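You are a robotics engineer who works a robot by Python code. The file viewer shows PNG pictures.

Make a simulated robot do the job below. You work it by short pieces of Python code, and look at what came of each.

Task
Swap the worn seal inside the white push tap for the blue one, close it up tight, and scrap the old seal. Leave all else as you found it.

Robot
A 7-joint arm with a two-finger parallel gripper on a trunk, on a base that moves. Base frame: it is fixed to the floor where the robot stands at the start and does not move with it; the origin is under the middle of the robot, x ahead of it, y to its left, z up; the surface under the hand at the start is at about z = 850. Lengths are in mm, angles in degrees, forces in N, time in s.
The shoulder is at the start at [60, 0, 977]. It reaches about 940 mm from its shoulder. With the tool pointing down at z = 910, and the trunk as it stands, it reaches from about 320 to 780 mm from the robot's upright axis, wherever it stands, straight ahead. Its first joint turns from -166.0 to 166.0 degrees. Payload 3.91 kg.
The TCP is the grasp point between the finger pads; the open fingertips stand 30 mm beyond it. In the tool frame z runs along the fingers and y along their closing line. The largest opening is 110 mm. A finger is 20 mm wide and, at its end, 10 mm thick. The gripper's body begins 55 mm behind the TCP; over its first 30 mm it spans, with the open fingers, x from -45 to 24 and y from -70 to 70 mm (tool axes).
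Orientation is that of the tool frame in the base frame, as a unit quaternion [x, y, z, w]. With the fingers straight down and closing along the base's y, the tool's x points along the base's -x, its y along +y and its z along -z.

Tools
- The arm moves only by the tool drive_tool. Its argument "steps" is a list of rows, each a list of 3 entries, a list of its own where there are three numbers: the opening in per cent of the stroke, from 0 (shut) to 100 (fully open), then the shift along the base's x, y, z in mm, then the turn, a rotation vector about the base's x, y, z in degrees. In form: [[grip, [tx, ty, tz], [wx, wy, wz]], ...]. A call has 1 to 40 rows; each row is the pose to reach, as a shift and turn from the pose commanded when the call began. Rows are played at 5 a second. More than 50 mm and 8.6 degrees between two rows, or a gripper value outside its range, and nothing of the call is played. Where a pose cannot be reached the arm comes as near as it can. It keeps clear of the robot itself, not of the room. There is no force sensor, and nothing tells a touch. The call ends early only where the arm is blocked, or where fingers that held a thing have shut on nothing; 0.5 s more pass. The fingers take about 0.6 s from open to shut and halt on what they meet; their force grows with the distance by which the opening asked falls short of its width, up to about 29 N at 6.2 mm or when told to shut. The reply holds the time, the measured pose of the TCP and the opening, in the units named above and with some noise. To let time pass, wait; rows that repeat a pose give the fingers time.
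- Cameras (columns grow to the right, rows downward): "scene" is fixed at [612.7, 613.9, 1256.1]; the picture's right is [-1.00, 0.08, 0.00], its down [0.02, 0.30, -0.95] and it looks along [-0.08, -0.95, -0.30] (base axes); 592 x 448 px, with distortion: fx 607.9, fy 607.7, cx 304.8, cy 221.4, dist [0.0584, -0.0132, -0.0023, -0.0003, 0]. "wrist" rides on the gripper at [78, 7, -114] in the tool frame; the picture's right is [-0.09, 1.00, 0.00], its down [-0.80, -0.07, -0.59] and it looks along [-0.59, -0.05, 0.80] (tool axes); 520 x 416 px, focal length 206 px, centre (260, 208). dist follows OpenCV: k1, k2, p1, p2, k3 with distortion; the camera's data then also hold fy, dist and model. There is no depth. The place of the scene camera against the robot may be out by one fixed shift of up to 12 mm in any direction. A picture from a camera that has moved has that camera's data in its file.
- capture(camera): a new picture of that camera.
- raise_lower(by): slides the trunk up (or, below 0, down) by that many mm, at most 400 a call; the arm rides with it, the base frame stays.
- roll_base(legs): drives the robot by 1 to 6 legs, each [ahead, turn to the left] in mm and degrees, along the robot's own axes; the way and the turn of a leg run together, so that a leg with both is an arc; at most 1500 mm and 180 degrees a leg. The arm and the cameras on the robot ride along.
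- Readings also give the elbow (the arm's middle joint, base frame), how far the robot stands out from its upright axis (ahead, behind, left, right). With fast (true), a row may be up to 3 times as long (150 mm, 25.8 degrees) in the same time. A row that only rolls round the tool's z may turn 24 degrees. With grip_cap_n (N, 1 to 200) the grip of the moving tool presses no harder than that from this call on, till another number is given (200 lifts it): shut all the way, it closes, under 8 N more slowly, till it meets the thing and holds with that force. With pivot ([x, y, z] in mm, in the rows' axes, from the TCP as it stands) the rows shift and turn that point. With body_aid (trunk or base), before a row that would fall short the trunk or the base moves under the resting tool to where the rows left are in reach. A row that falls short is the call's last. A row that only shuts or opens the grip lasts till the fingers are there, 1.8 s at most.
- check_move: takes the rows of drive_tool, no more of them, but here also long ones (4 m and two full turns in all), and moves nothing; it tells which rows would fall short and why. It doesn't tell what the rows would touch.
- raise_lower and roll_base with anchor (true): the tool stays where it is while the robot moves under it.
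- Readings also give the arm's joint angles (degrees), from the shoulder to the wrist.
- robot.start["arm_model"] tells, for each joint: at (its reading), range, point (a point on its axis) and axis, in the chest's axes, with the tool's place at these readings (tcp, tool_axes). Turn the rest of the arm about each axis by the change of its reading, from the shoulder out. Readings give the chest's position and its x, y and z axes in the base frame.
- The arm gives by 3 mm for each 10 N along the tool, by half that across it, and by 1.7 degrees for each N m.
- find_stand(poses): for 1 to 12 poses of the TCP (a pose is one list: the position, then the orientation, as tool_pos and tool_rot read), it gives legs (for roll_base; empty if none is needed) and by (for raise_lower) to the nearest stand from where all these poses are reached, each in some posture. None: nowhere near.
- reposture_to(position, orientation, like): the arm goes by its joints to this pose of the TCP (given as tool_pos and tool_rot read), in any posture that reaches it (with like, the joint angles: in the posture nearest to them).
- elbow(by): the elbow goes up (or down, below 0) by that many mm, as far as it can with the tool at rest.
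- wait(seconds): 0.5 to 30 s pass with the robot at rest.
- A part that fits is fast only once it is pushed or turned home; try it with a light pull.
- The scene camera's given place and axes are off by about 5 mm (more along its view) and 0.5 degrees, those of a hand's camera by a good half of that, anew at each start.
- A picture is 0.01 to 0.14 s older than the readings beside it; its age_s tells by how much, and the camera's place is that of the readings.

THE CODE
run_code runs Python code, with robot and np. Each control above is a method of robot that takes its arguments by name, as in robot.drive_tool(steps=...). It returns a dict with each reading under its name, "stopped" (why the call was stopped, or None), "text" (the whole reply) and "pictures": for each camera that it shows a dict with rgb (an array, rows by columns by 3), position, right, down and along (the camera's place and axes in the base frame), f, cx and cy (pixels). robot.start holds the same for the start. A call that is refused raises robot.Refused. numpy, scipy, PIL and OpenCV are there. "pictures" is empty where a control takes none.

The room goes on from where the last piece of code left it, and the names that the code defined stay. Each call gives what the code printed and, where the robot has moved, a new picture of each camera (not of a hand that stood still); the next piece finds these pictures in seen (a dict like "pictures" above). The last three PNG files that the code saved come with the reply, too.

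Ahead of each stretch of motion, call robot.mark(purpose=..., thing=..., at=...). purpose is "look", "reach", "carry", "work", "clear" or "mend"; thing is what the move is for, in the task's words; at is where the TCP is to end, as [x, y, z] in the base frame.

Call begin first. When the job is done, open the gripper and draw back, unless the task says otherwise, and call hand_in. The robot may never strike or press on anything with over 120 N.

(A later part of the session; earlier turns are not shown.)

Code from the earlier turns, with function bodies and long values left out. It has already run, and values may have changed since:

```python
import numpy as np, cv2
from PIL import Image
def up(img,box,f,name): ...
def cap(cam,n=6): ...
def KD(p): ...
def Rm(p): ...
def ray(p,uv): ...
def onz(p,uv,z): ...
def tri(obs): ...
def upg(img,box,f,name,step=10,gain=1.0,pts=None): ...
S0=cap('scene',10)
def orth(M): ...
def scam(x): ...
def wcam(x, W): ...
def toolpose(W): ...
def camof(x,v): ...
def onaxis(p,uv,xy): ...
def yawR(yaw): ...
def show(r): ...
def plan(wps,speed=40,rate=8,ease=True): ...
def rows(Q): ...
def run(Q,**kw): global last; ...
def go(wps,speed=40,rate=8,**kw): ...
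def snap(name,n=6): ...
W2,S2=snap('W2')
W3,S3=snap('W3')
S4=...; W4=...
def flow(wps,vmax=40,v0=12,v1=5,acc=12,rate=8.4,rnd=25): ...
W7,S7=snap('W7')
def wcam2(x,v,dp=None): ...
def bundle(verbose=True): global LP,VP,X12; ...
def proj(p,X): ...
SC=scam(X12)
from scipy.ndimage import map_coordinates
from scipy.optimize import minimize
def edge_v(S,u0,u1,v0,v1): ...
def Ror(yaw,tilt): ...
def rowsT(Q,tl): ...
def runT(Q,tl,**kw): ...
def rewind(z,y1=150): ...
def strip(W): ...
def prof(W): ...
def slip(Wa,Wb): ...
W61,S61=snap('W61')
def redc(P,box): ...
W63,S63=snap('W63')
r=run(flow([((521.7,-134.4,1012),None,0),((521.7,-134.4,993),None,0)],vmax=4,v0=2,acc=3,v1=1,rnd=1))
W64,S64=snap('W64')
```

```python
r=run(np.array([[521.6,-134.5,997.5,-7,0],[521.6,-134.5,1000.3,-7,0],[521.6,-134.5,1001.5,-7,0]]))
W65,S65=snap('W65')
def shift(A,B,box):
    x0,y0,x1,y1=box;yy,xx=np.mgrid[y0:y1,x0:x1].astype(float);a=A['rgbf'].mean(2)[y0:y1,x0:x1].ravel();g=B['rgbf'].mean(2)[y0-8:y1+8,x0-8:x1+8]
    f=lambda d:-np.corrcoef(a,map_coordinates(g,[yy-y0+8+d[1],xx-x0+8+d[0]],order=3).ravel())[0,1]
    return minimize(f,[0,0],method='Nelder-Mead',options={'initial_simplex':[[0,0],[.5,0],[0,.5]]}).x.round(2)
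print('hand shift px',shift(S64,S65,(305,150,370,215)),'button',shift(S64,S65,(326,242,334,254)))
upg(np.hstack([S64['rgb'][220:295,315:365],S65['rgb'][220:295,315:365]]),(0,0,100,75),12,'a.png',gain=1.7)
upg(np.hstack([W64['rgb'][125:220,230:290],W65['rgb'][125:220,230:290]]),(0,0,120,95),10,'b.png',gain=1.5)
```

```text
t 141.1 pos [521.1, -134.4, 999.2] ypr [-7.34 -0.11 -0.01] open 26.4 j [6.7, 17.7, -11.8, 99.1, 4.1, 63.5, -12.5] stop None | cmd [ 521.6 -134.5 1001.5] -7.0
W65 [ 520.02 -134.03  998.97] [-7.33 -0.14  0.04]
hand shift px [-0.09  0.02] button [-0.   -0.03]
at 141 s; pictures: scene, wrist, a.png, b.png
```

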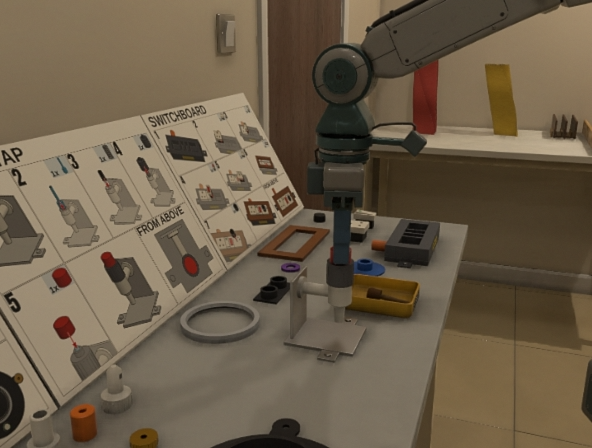

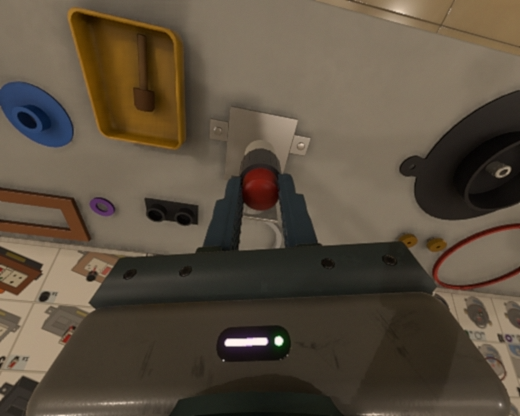

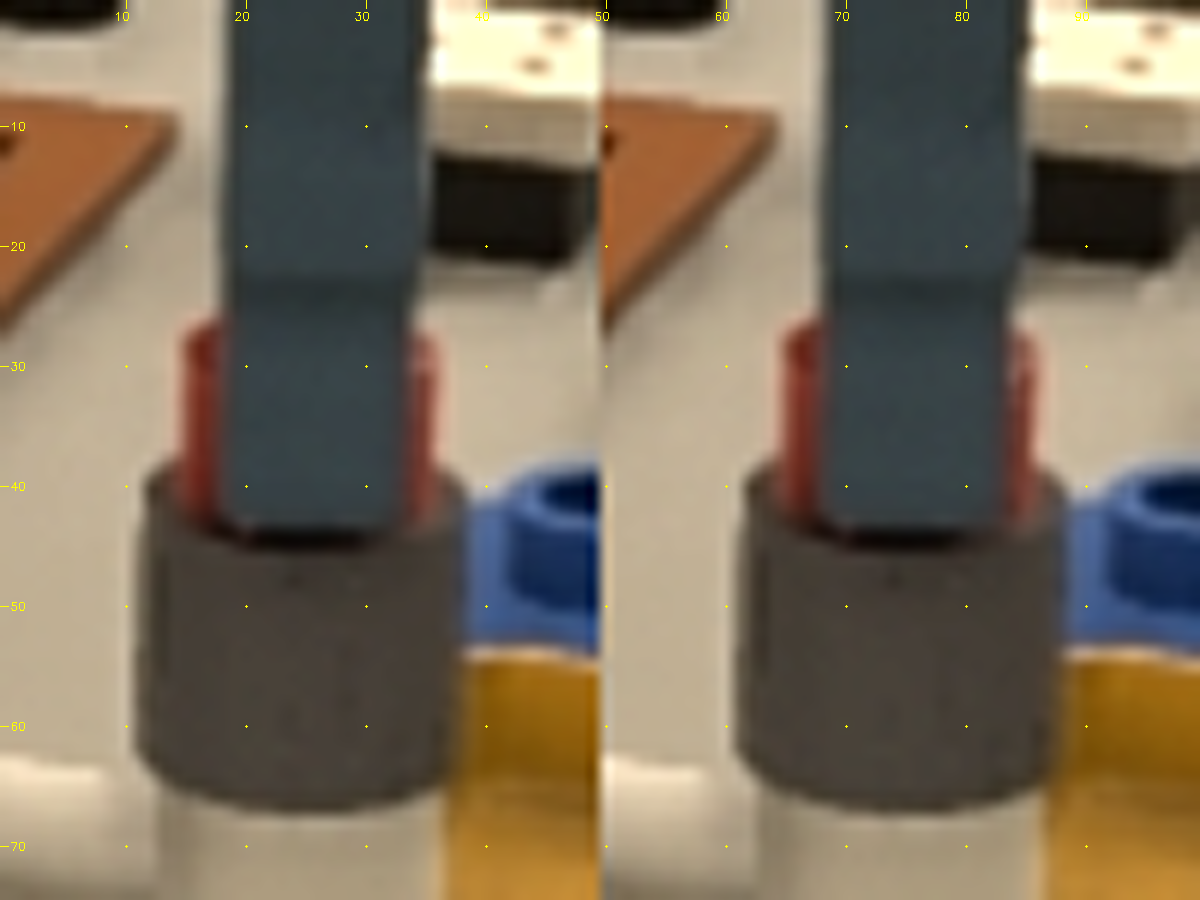

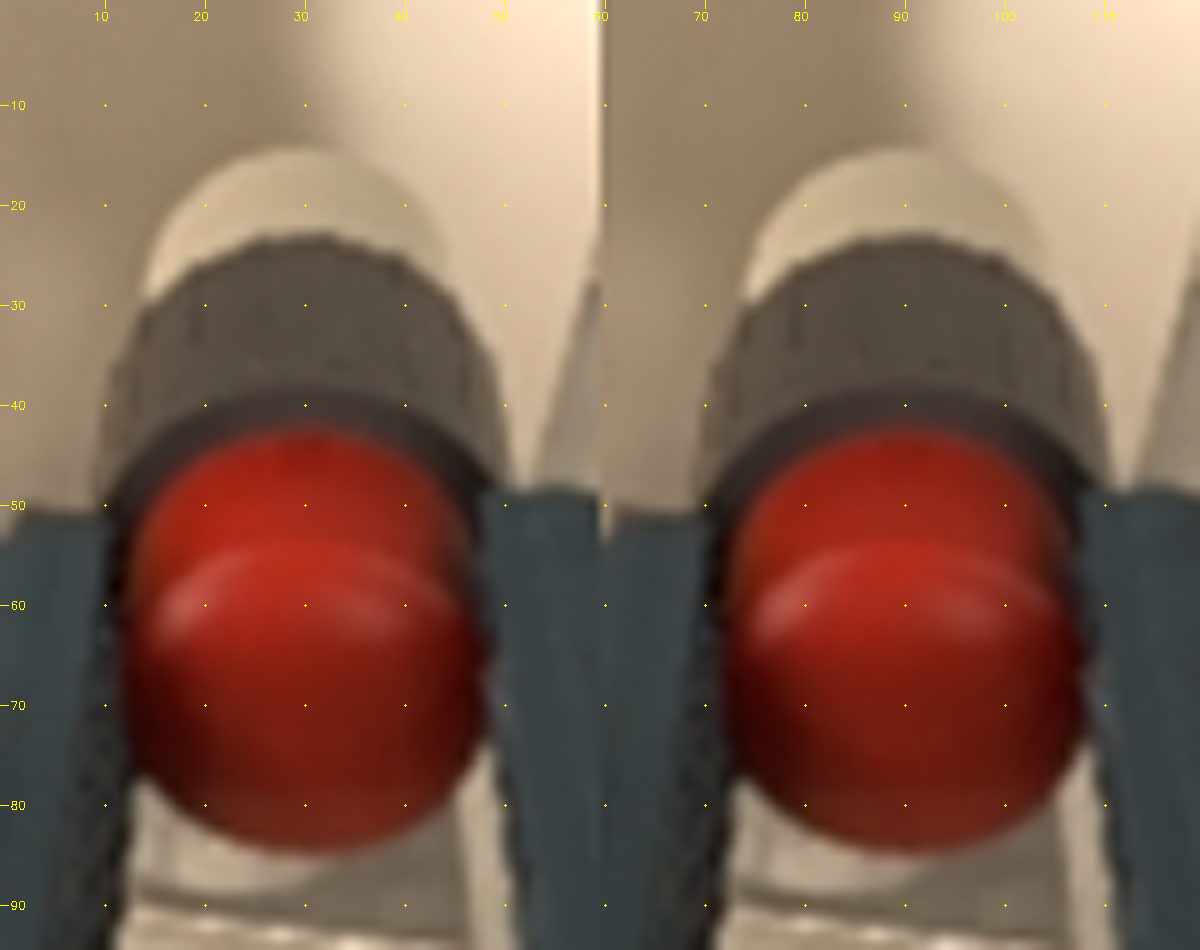

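```python
robot.mark(purpose="clear",thing="red button of the push tap",at=[470,-160,1100])
r=go([(None,None,45)])
W66,S66=snap('W66')
print('hand shift px',shift(S65,S66,(305,150,370,215)),shift(S65,S66,(320,120,362,190)),'button',shift(S65,S66,(326,242,332,254)))
```

```text
t 141.7 pos [520.7, -133.3, 1000.5] ypr [-6.88 -0.12  0.11] open 49.6 j [6.7, 17.7, -11.7, 99.1, 4.0, 63.5, -12.8] stop None | cmd [ 521.6 -134.5 1001.5] -7.0
W66 [ 520.27 -133.53 1000.78] [-6.79 -0.08  0.08]
hand shift px [ 0.18 -0.18] [ 0.44 -0.49] button [-0.01  0.06]
at 142 s; pictures: scene, wrist
```

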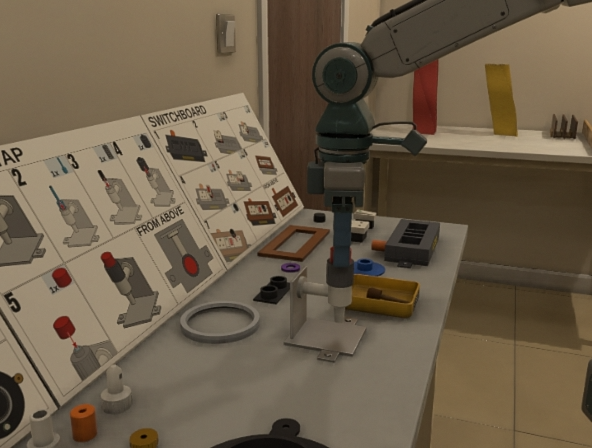

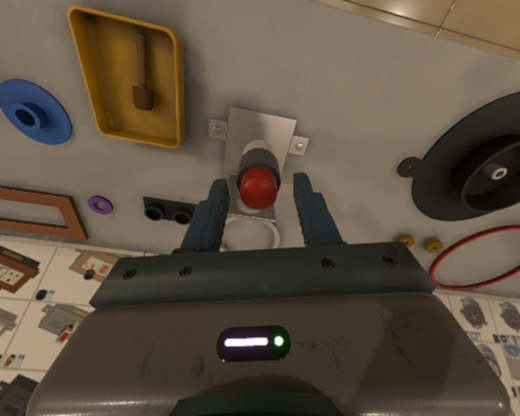

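```python
r=run(flow([((521.6,-134.5,1060),None,80),((470,-160,1100),None,100)],v0=10,v1=3))
W67,S67=snap('W67',10)
print('button+cap',shift(S0,S67,(322,240,356,292)),'tray',shift(S0,S67,(385,303,425,322)),'holder',shift(S0,S67,(248,286,282,308)))
upg(np.hstack([S0['rgb'][230:370,245:425],S67['rgb'][230:370,245:425]]),(0,0,360,140),4,'a.png',gain=1.6,step=1000)
Image.fromarray(np.clip(abs(S0['rgbf']-S67['rgbf']*S0['rgbf'][330:].mean()/S67['rgbf'][330:].mean())*4,0,255).astype(np.uint8)).resize((1184,896)).save('b.png')
```

```text
t 143.6 pos [469.7, -161.1, 1099.0] ypr [-6.88 -0.11 -0.01] open 108.9 j [9.4, 8.2, -13.7, 95.2, 2.1, 76.7, -16.6] stop None | cmd [ 470. -160. 1100.] -7.0
W67 [ 468.21 -161.34 1099.61] [-6.7  -0.09  0.02]
button+cap [0.01 0.04] tray [-0.12  0.17] holder [0.02 0.01]
at 144 s; pictures: scene, wrist, a.png, b.png
```

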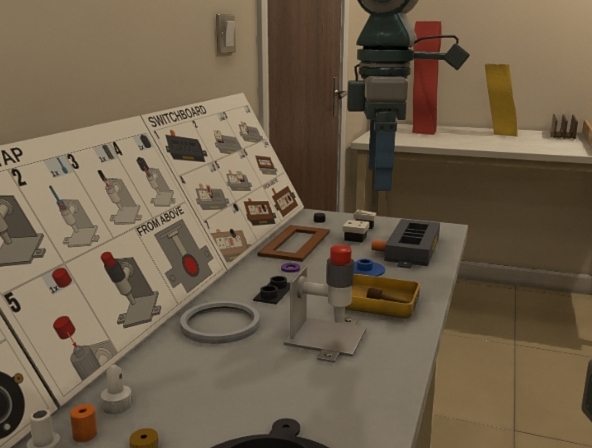

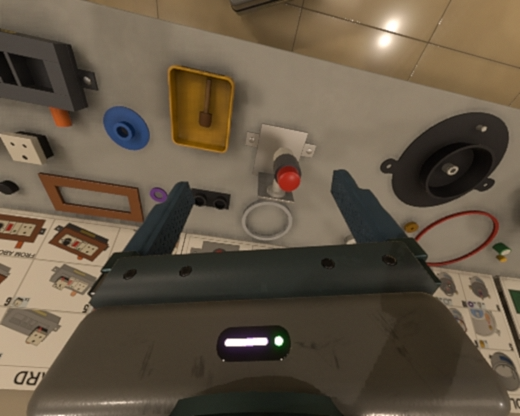

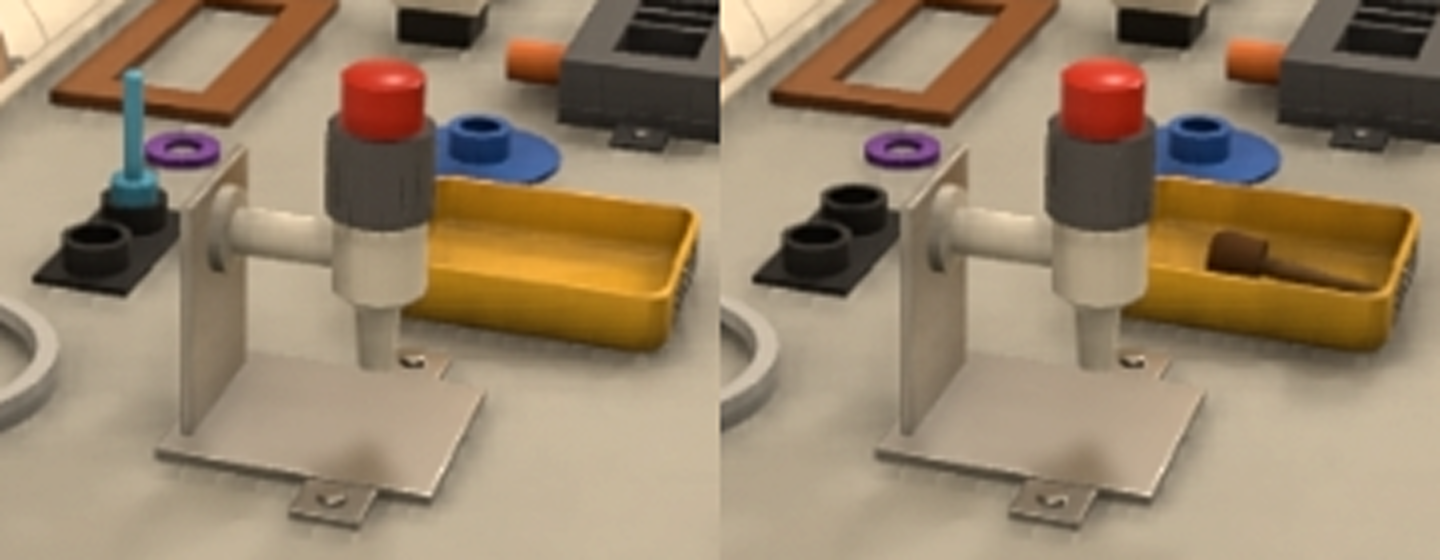

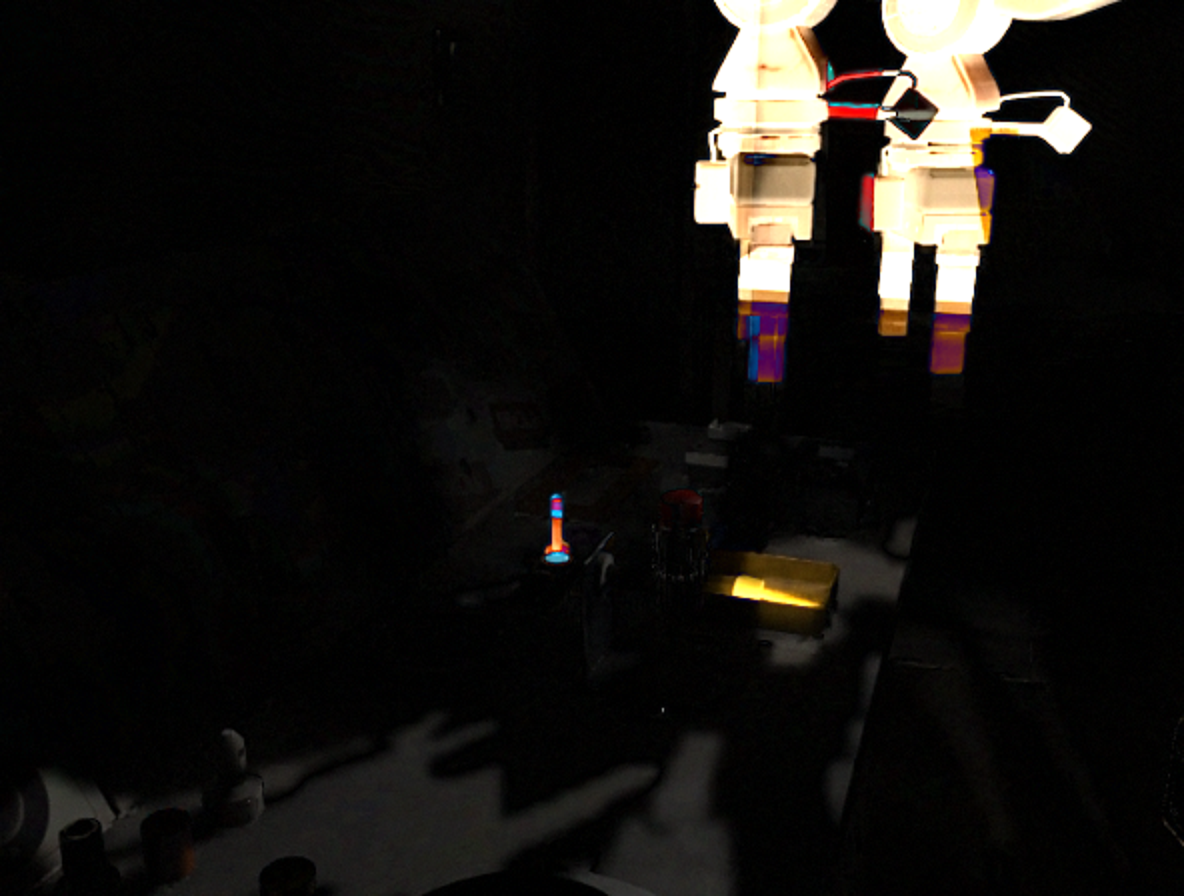

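Request:
hand_in()

```text
Handed in.
```

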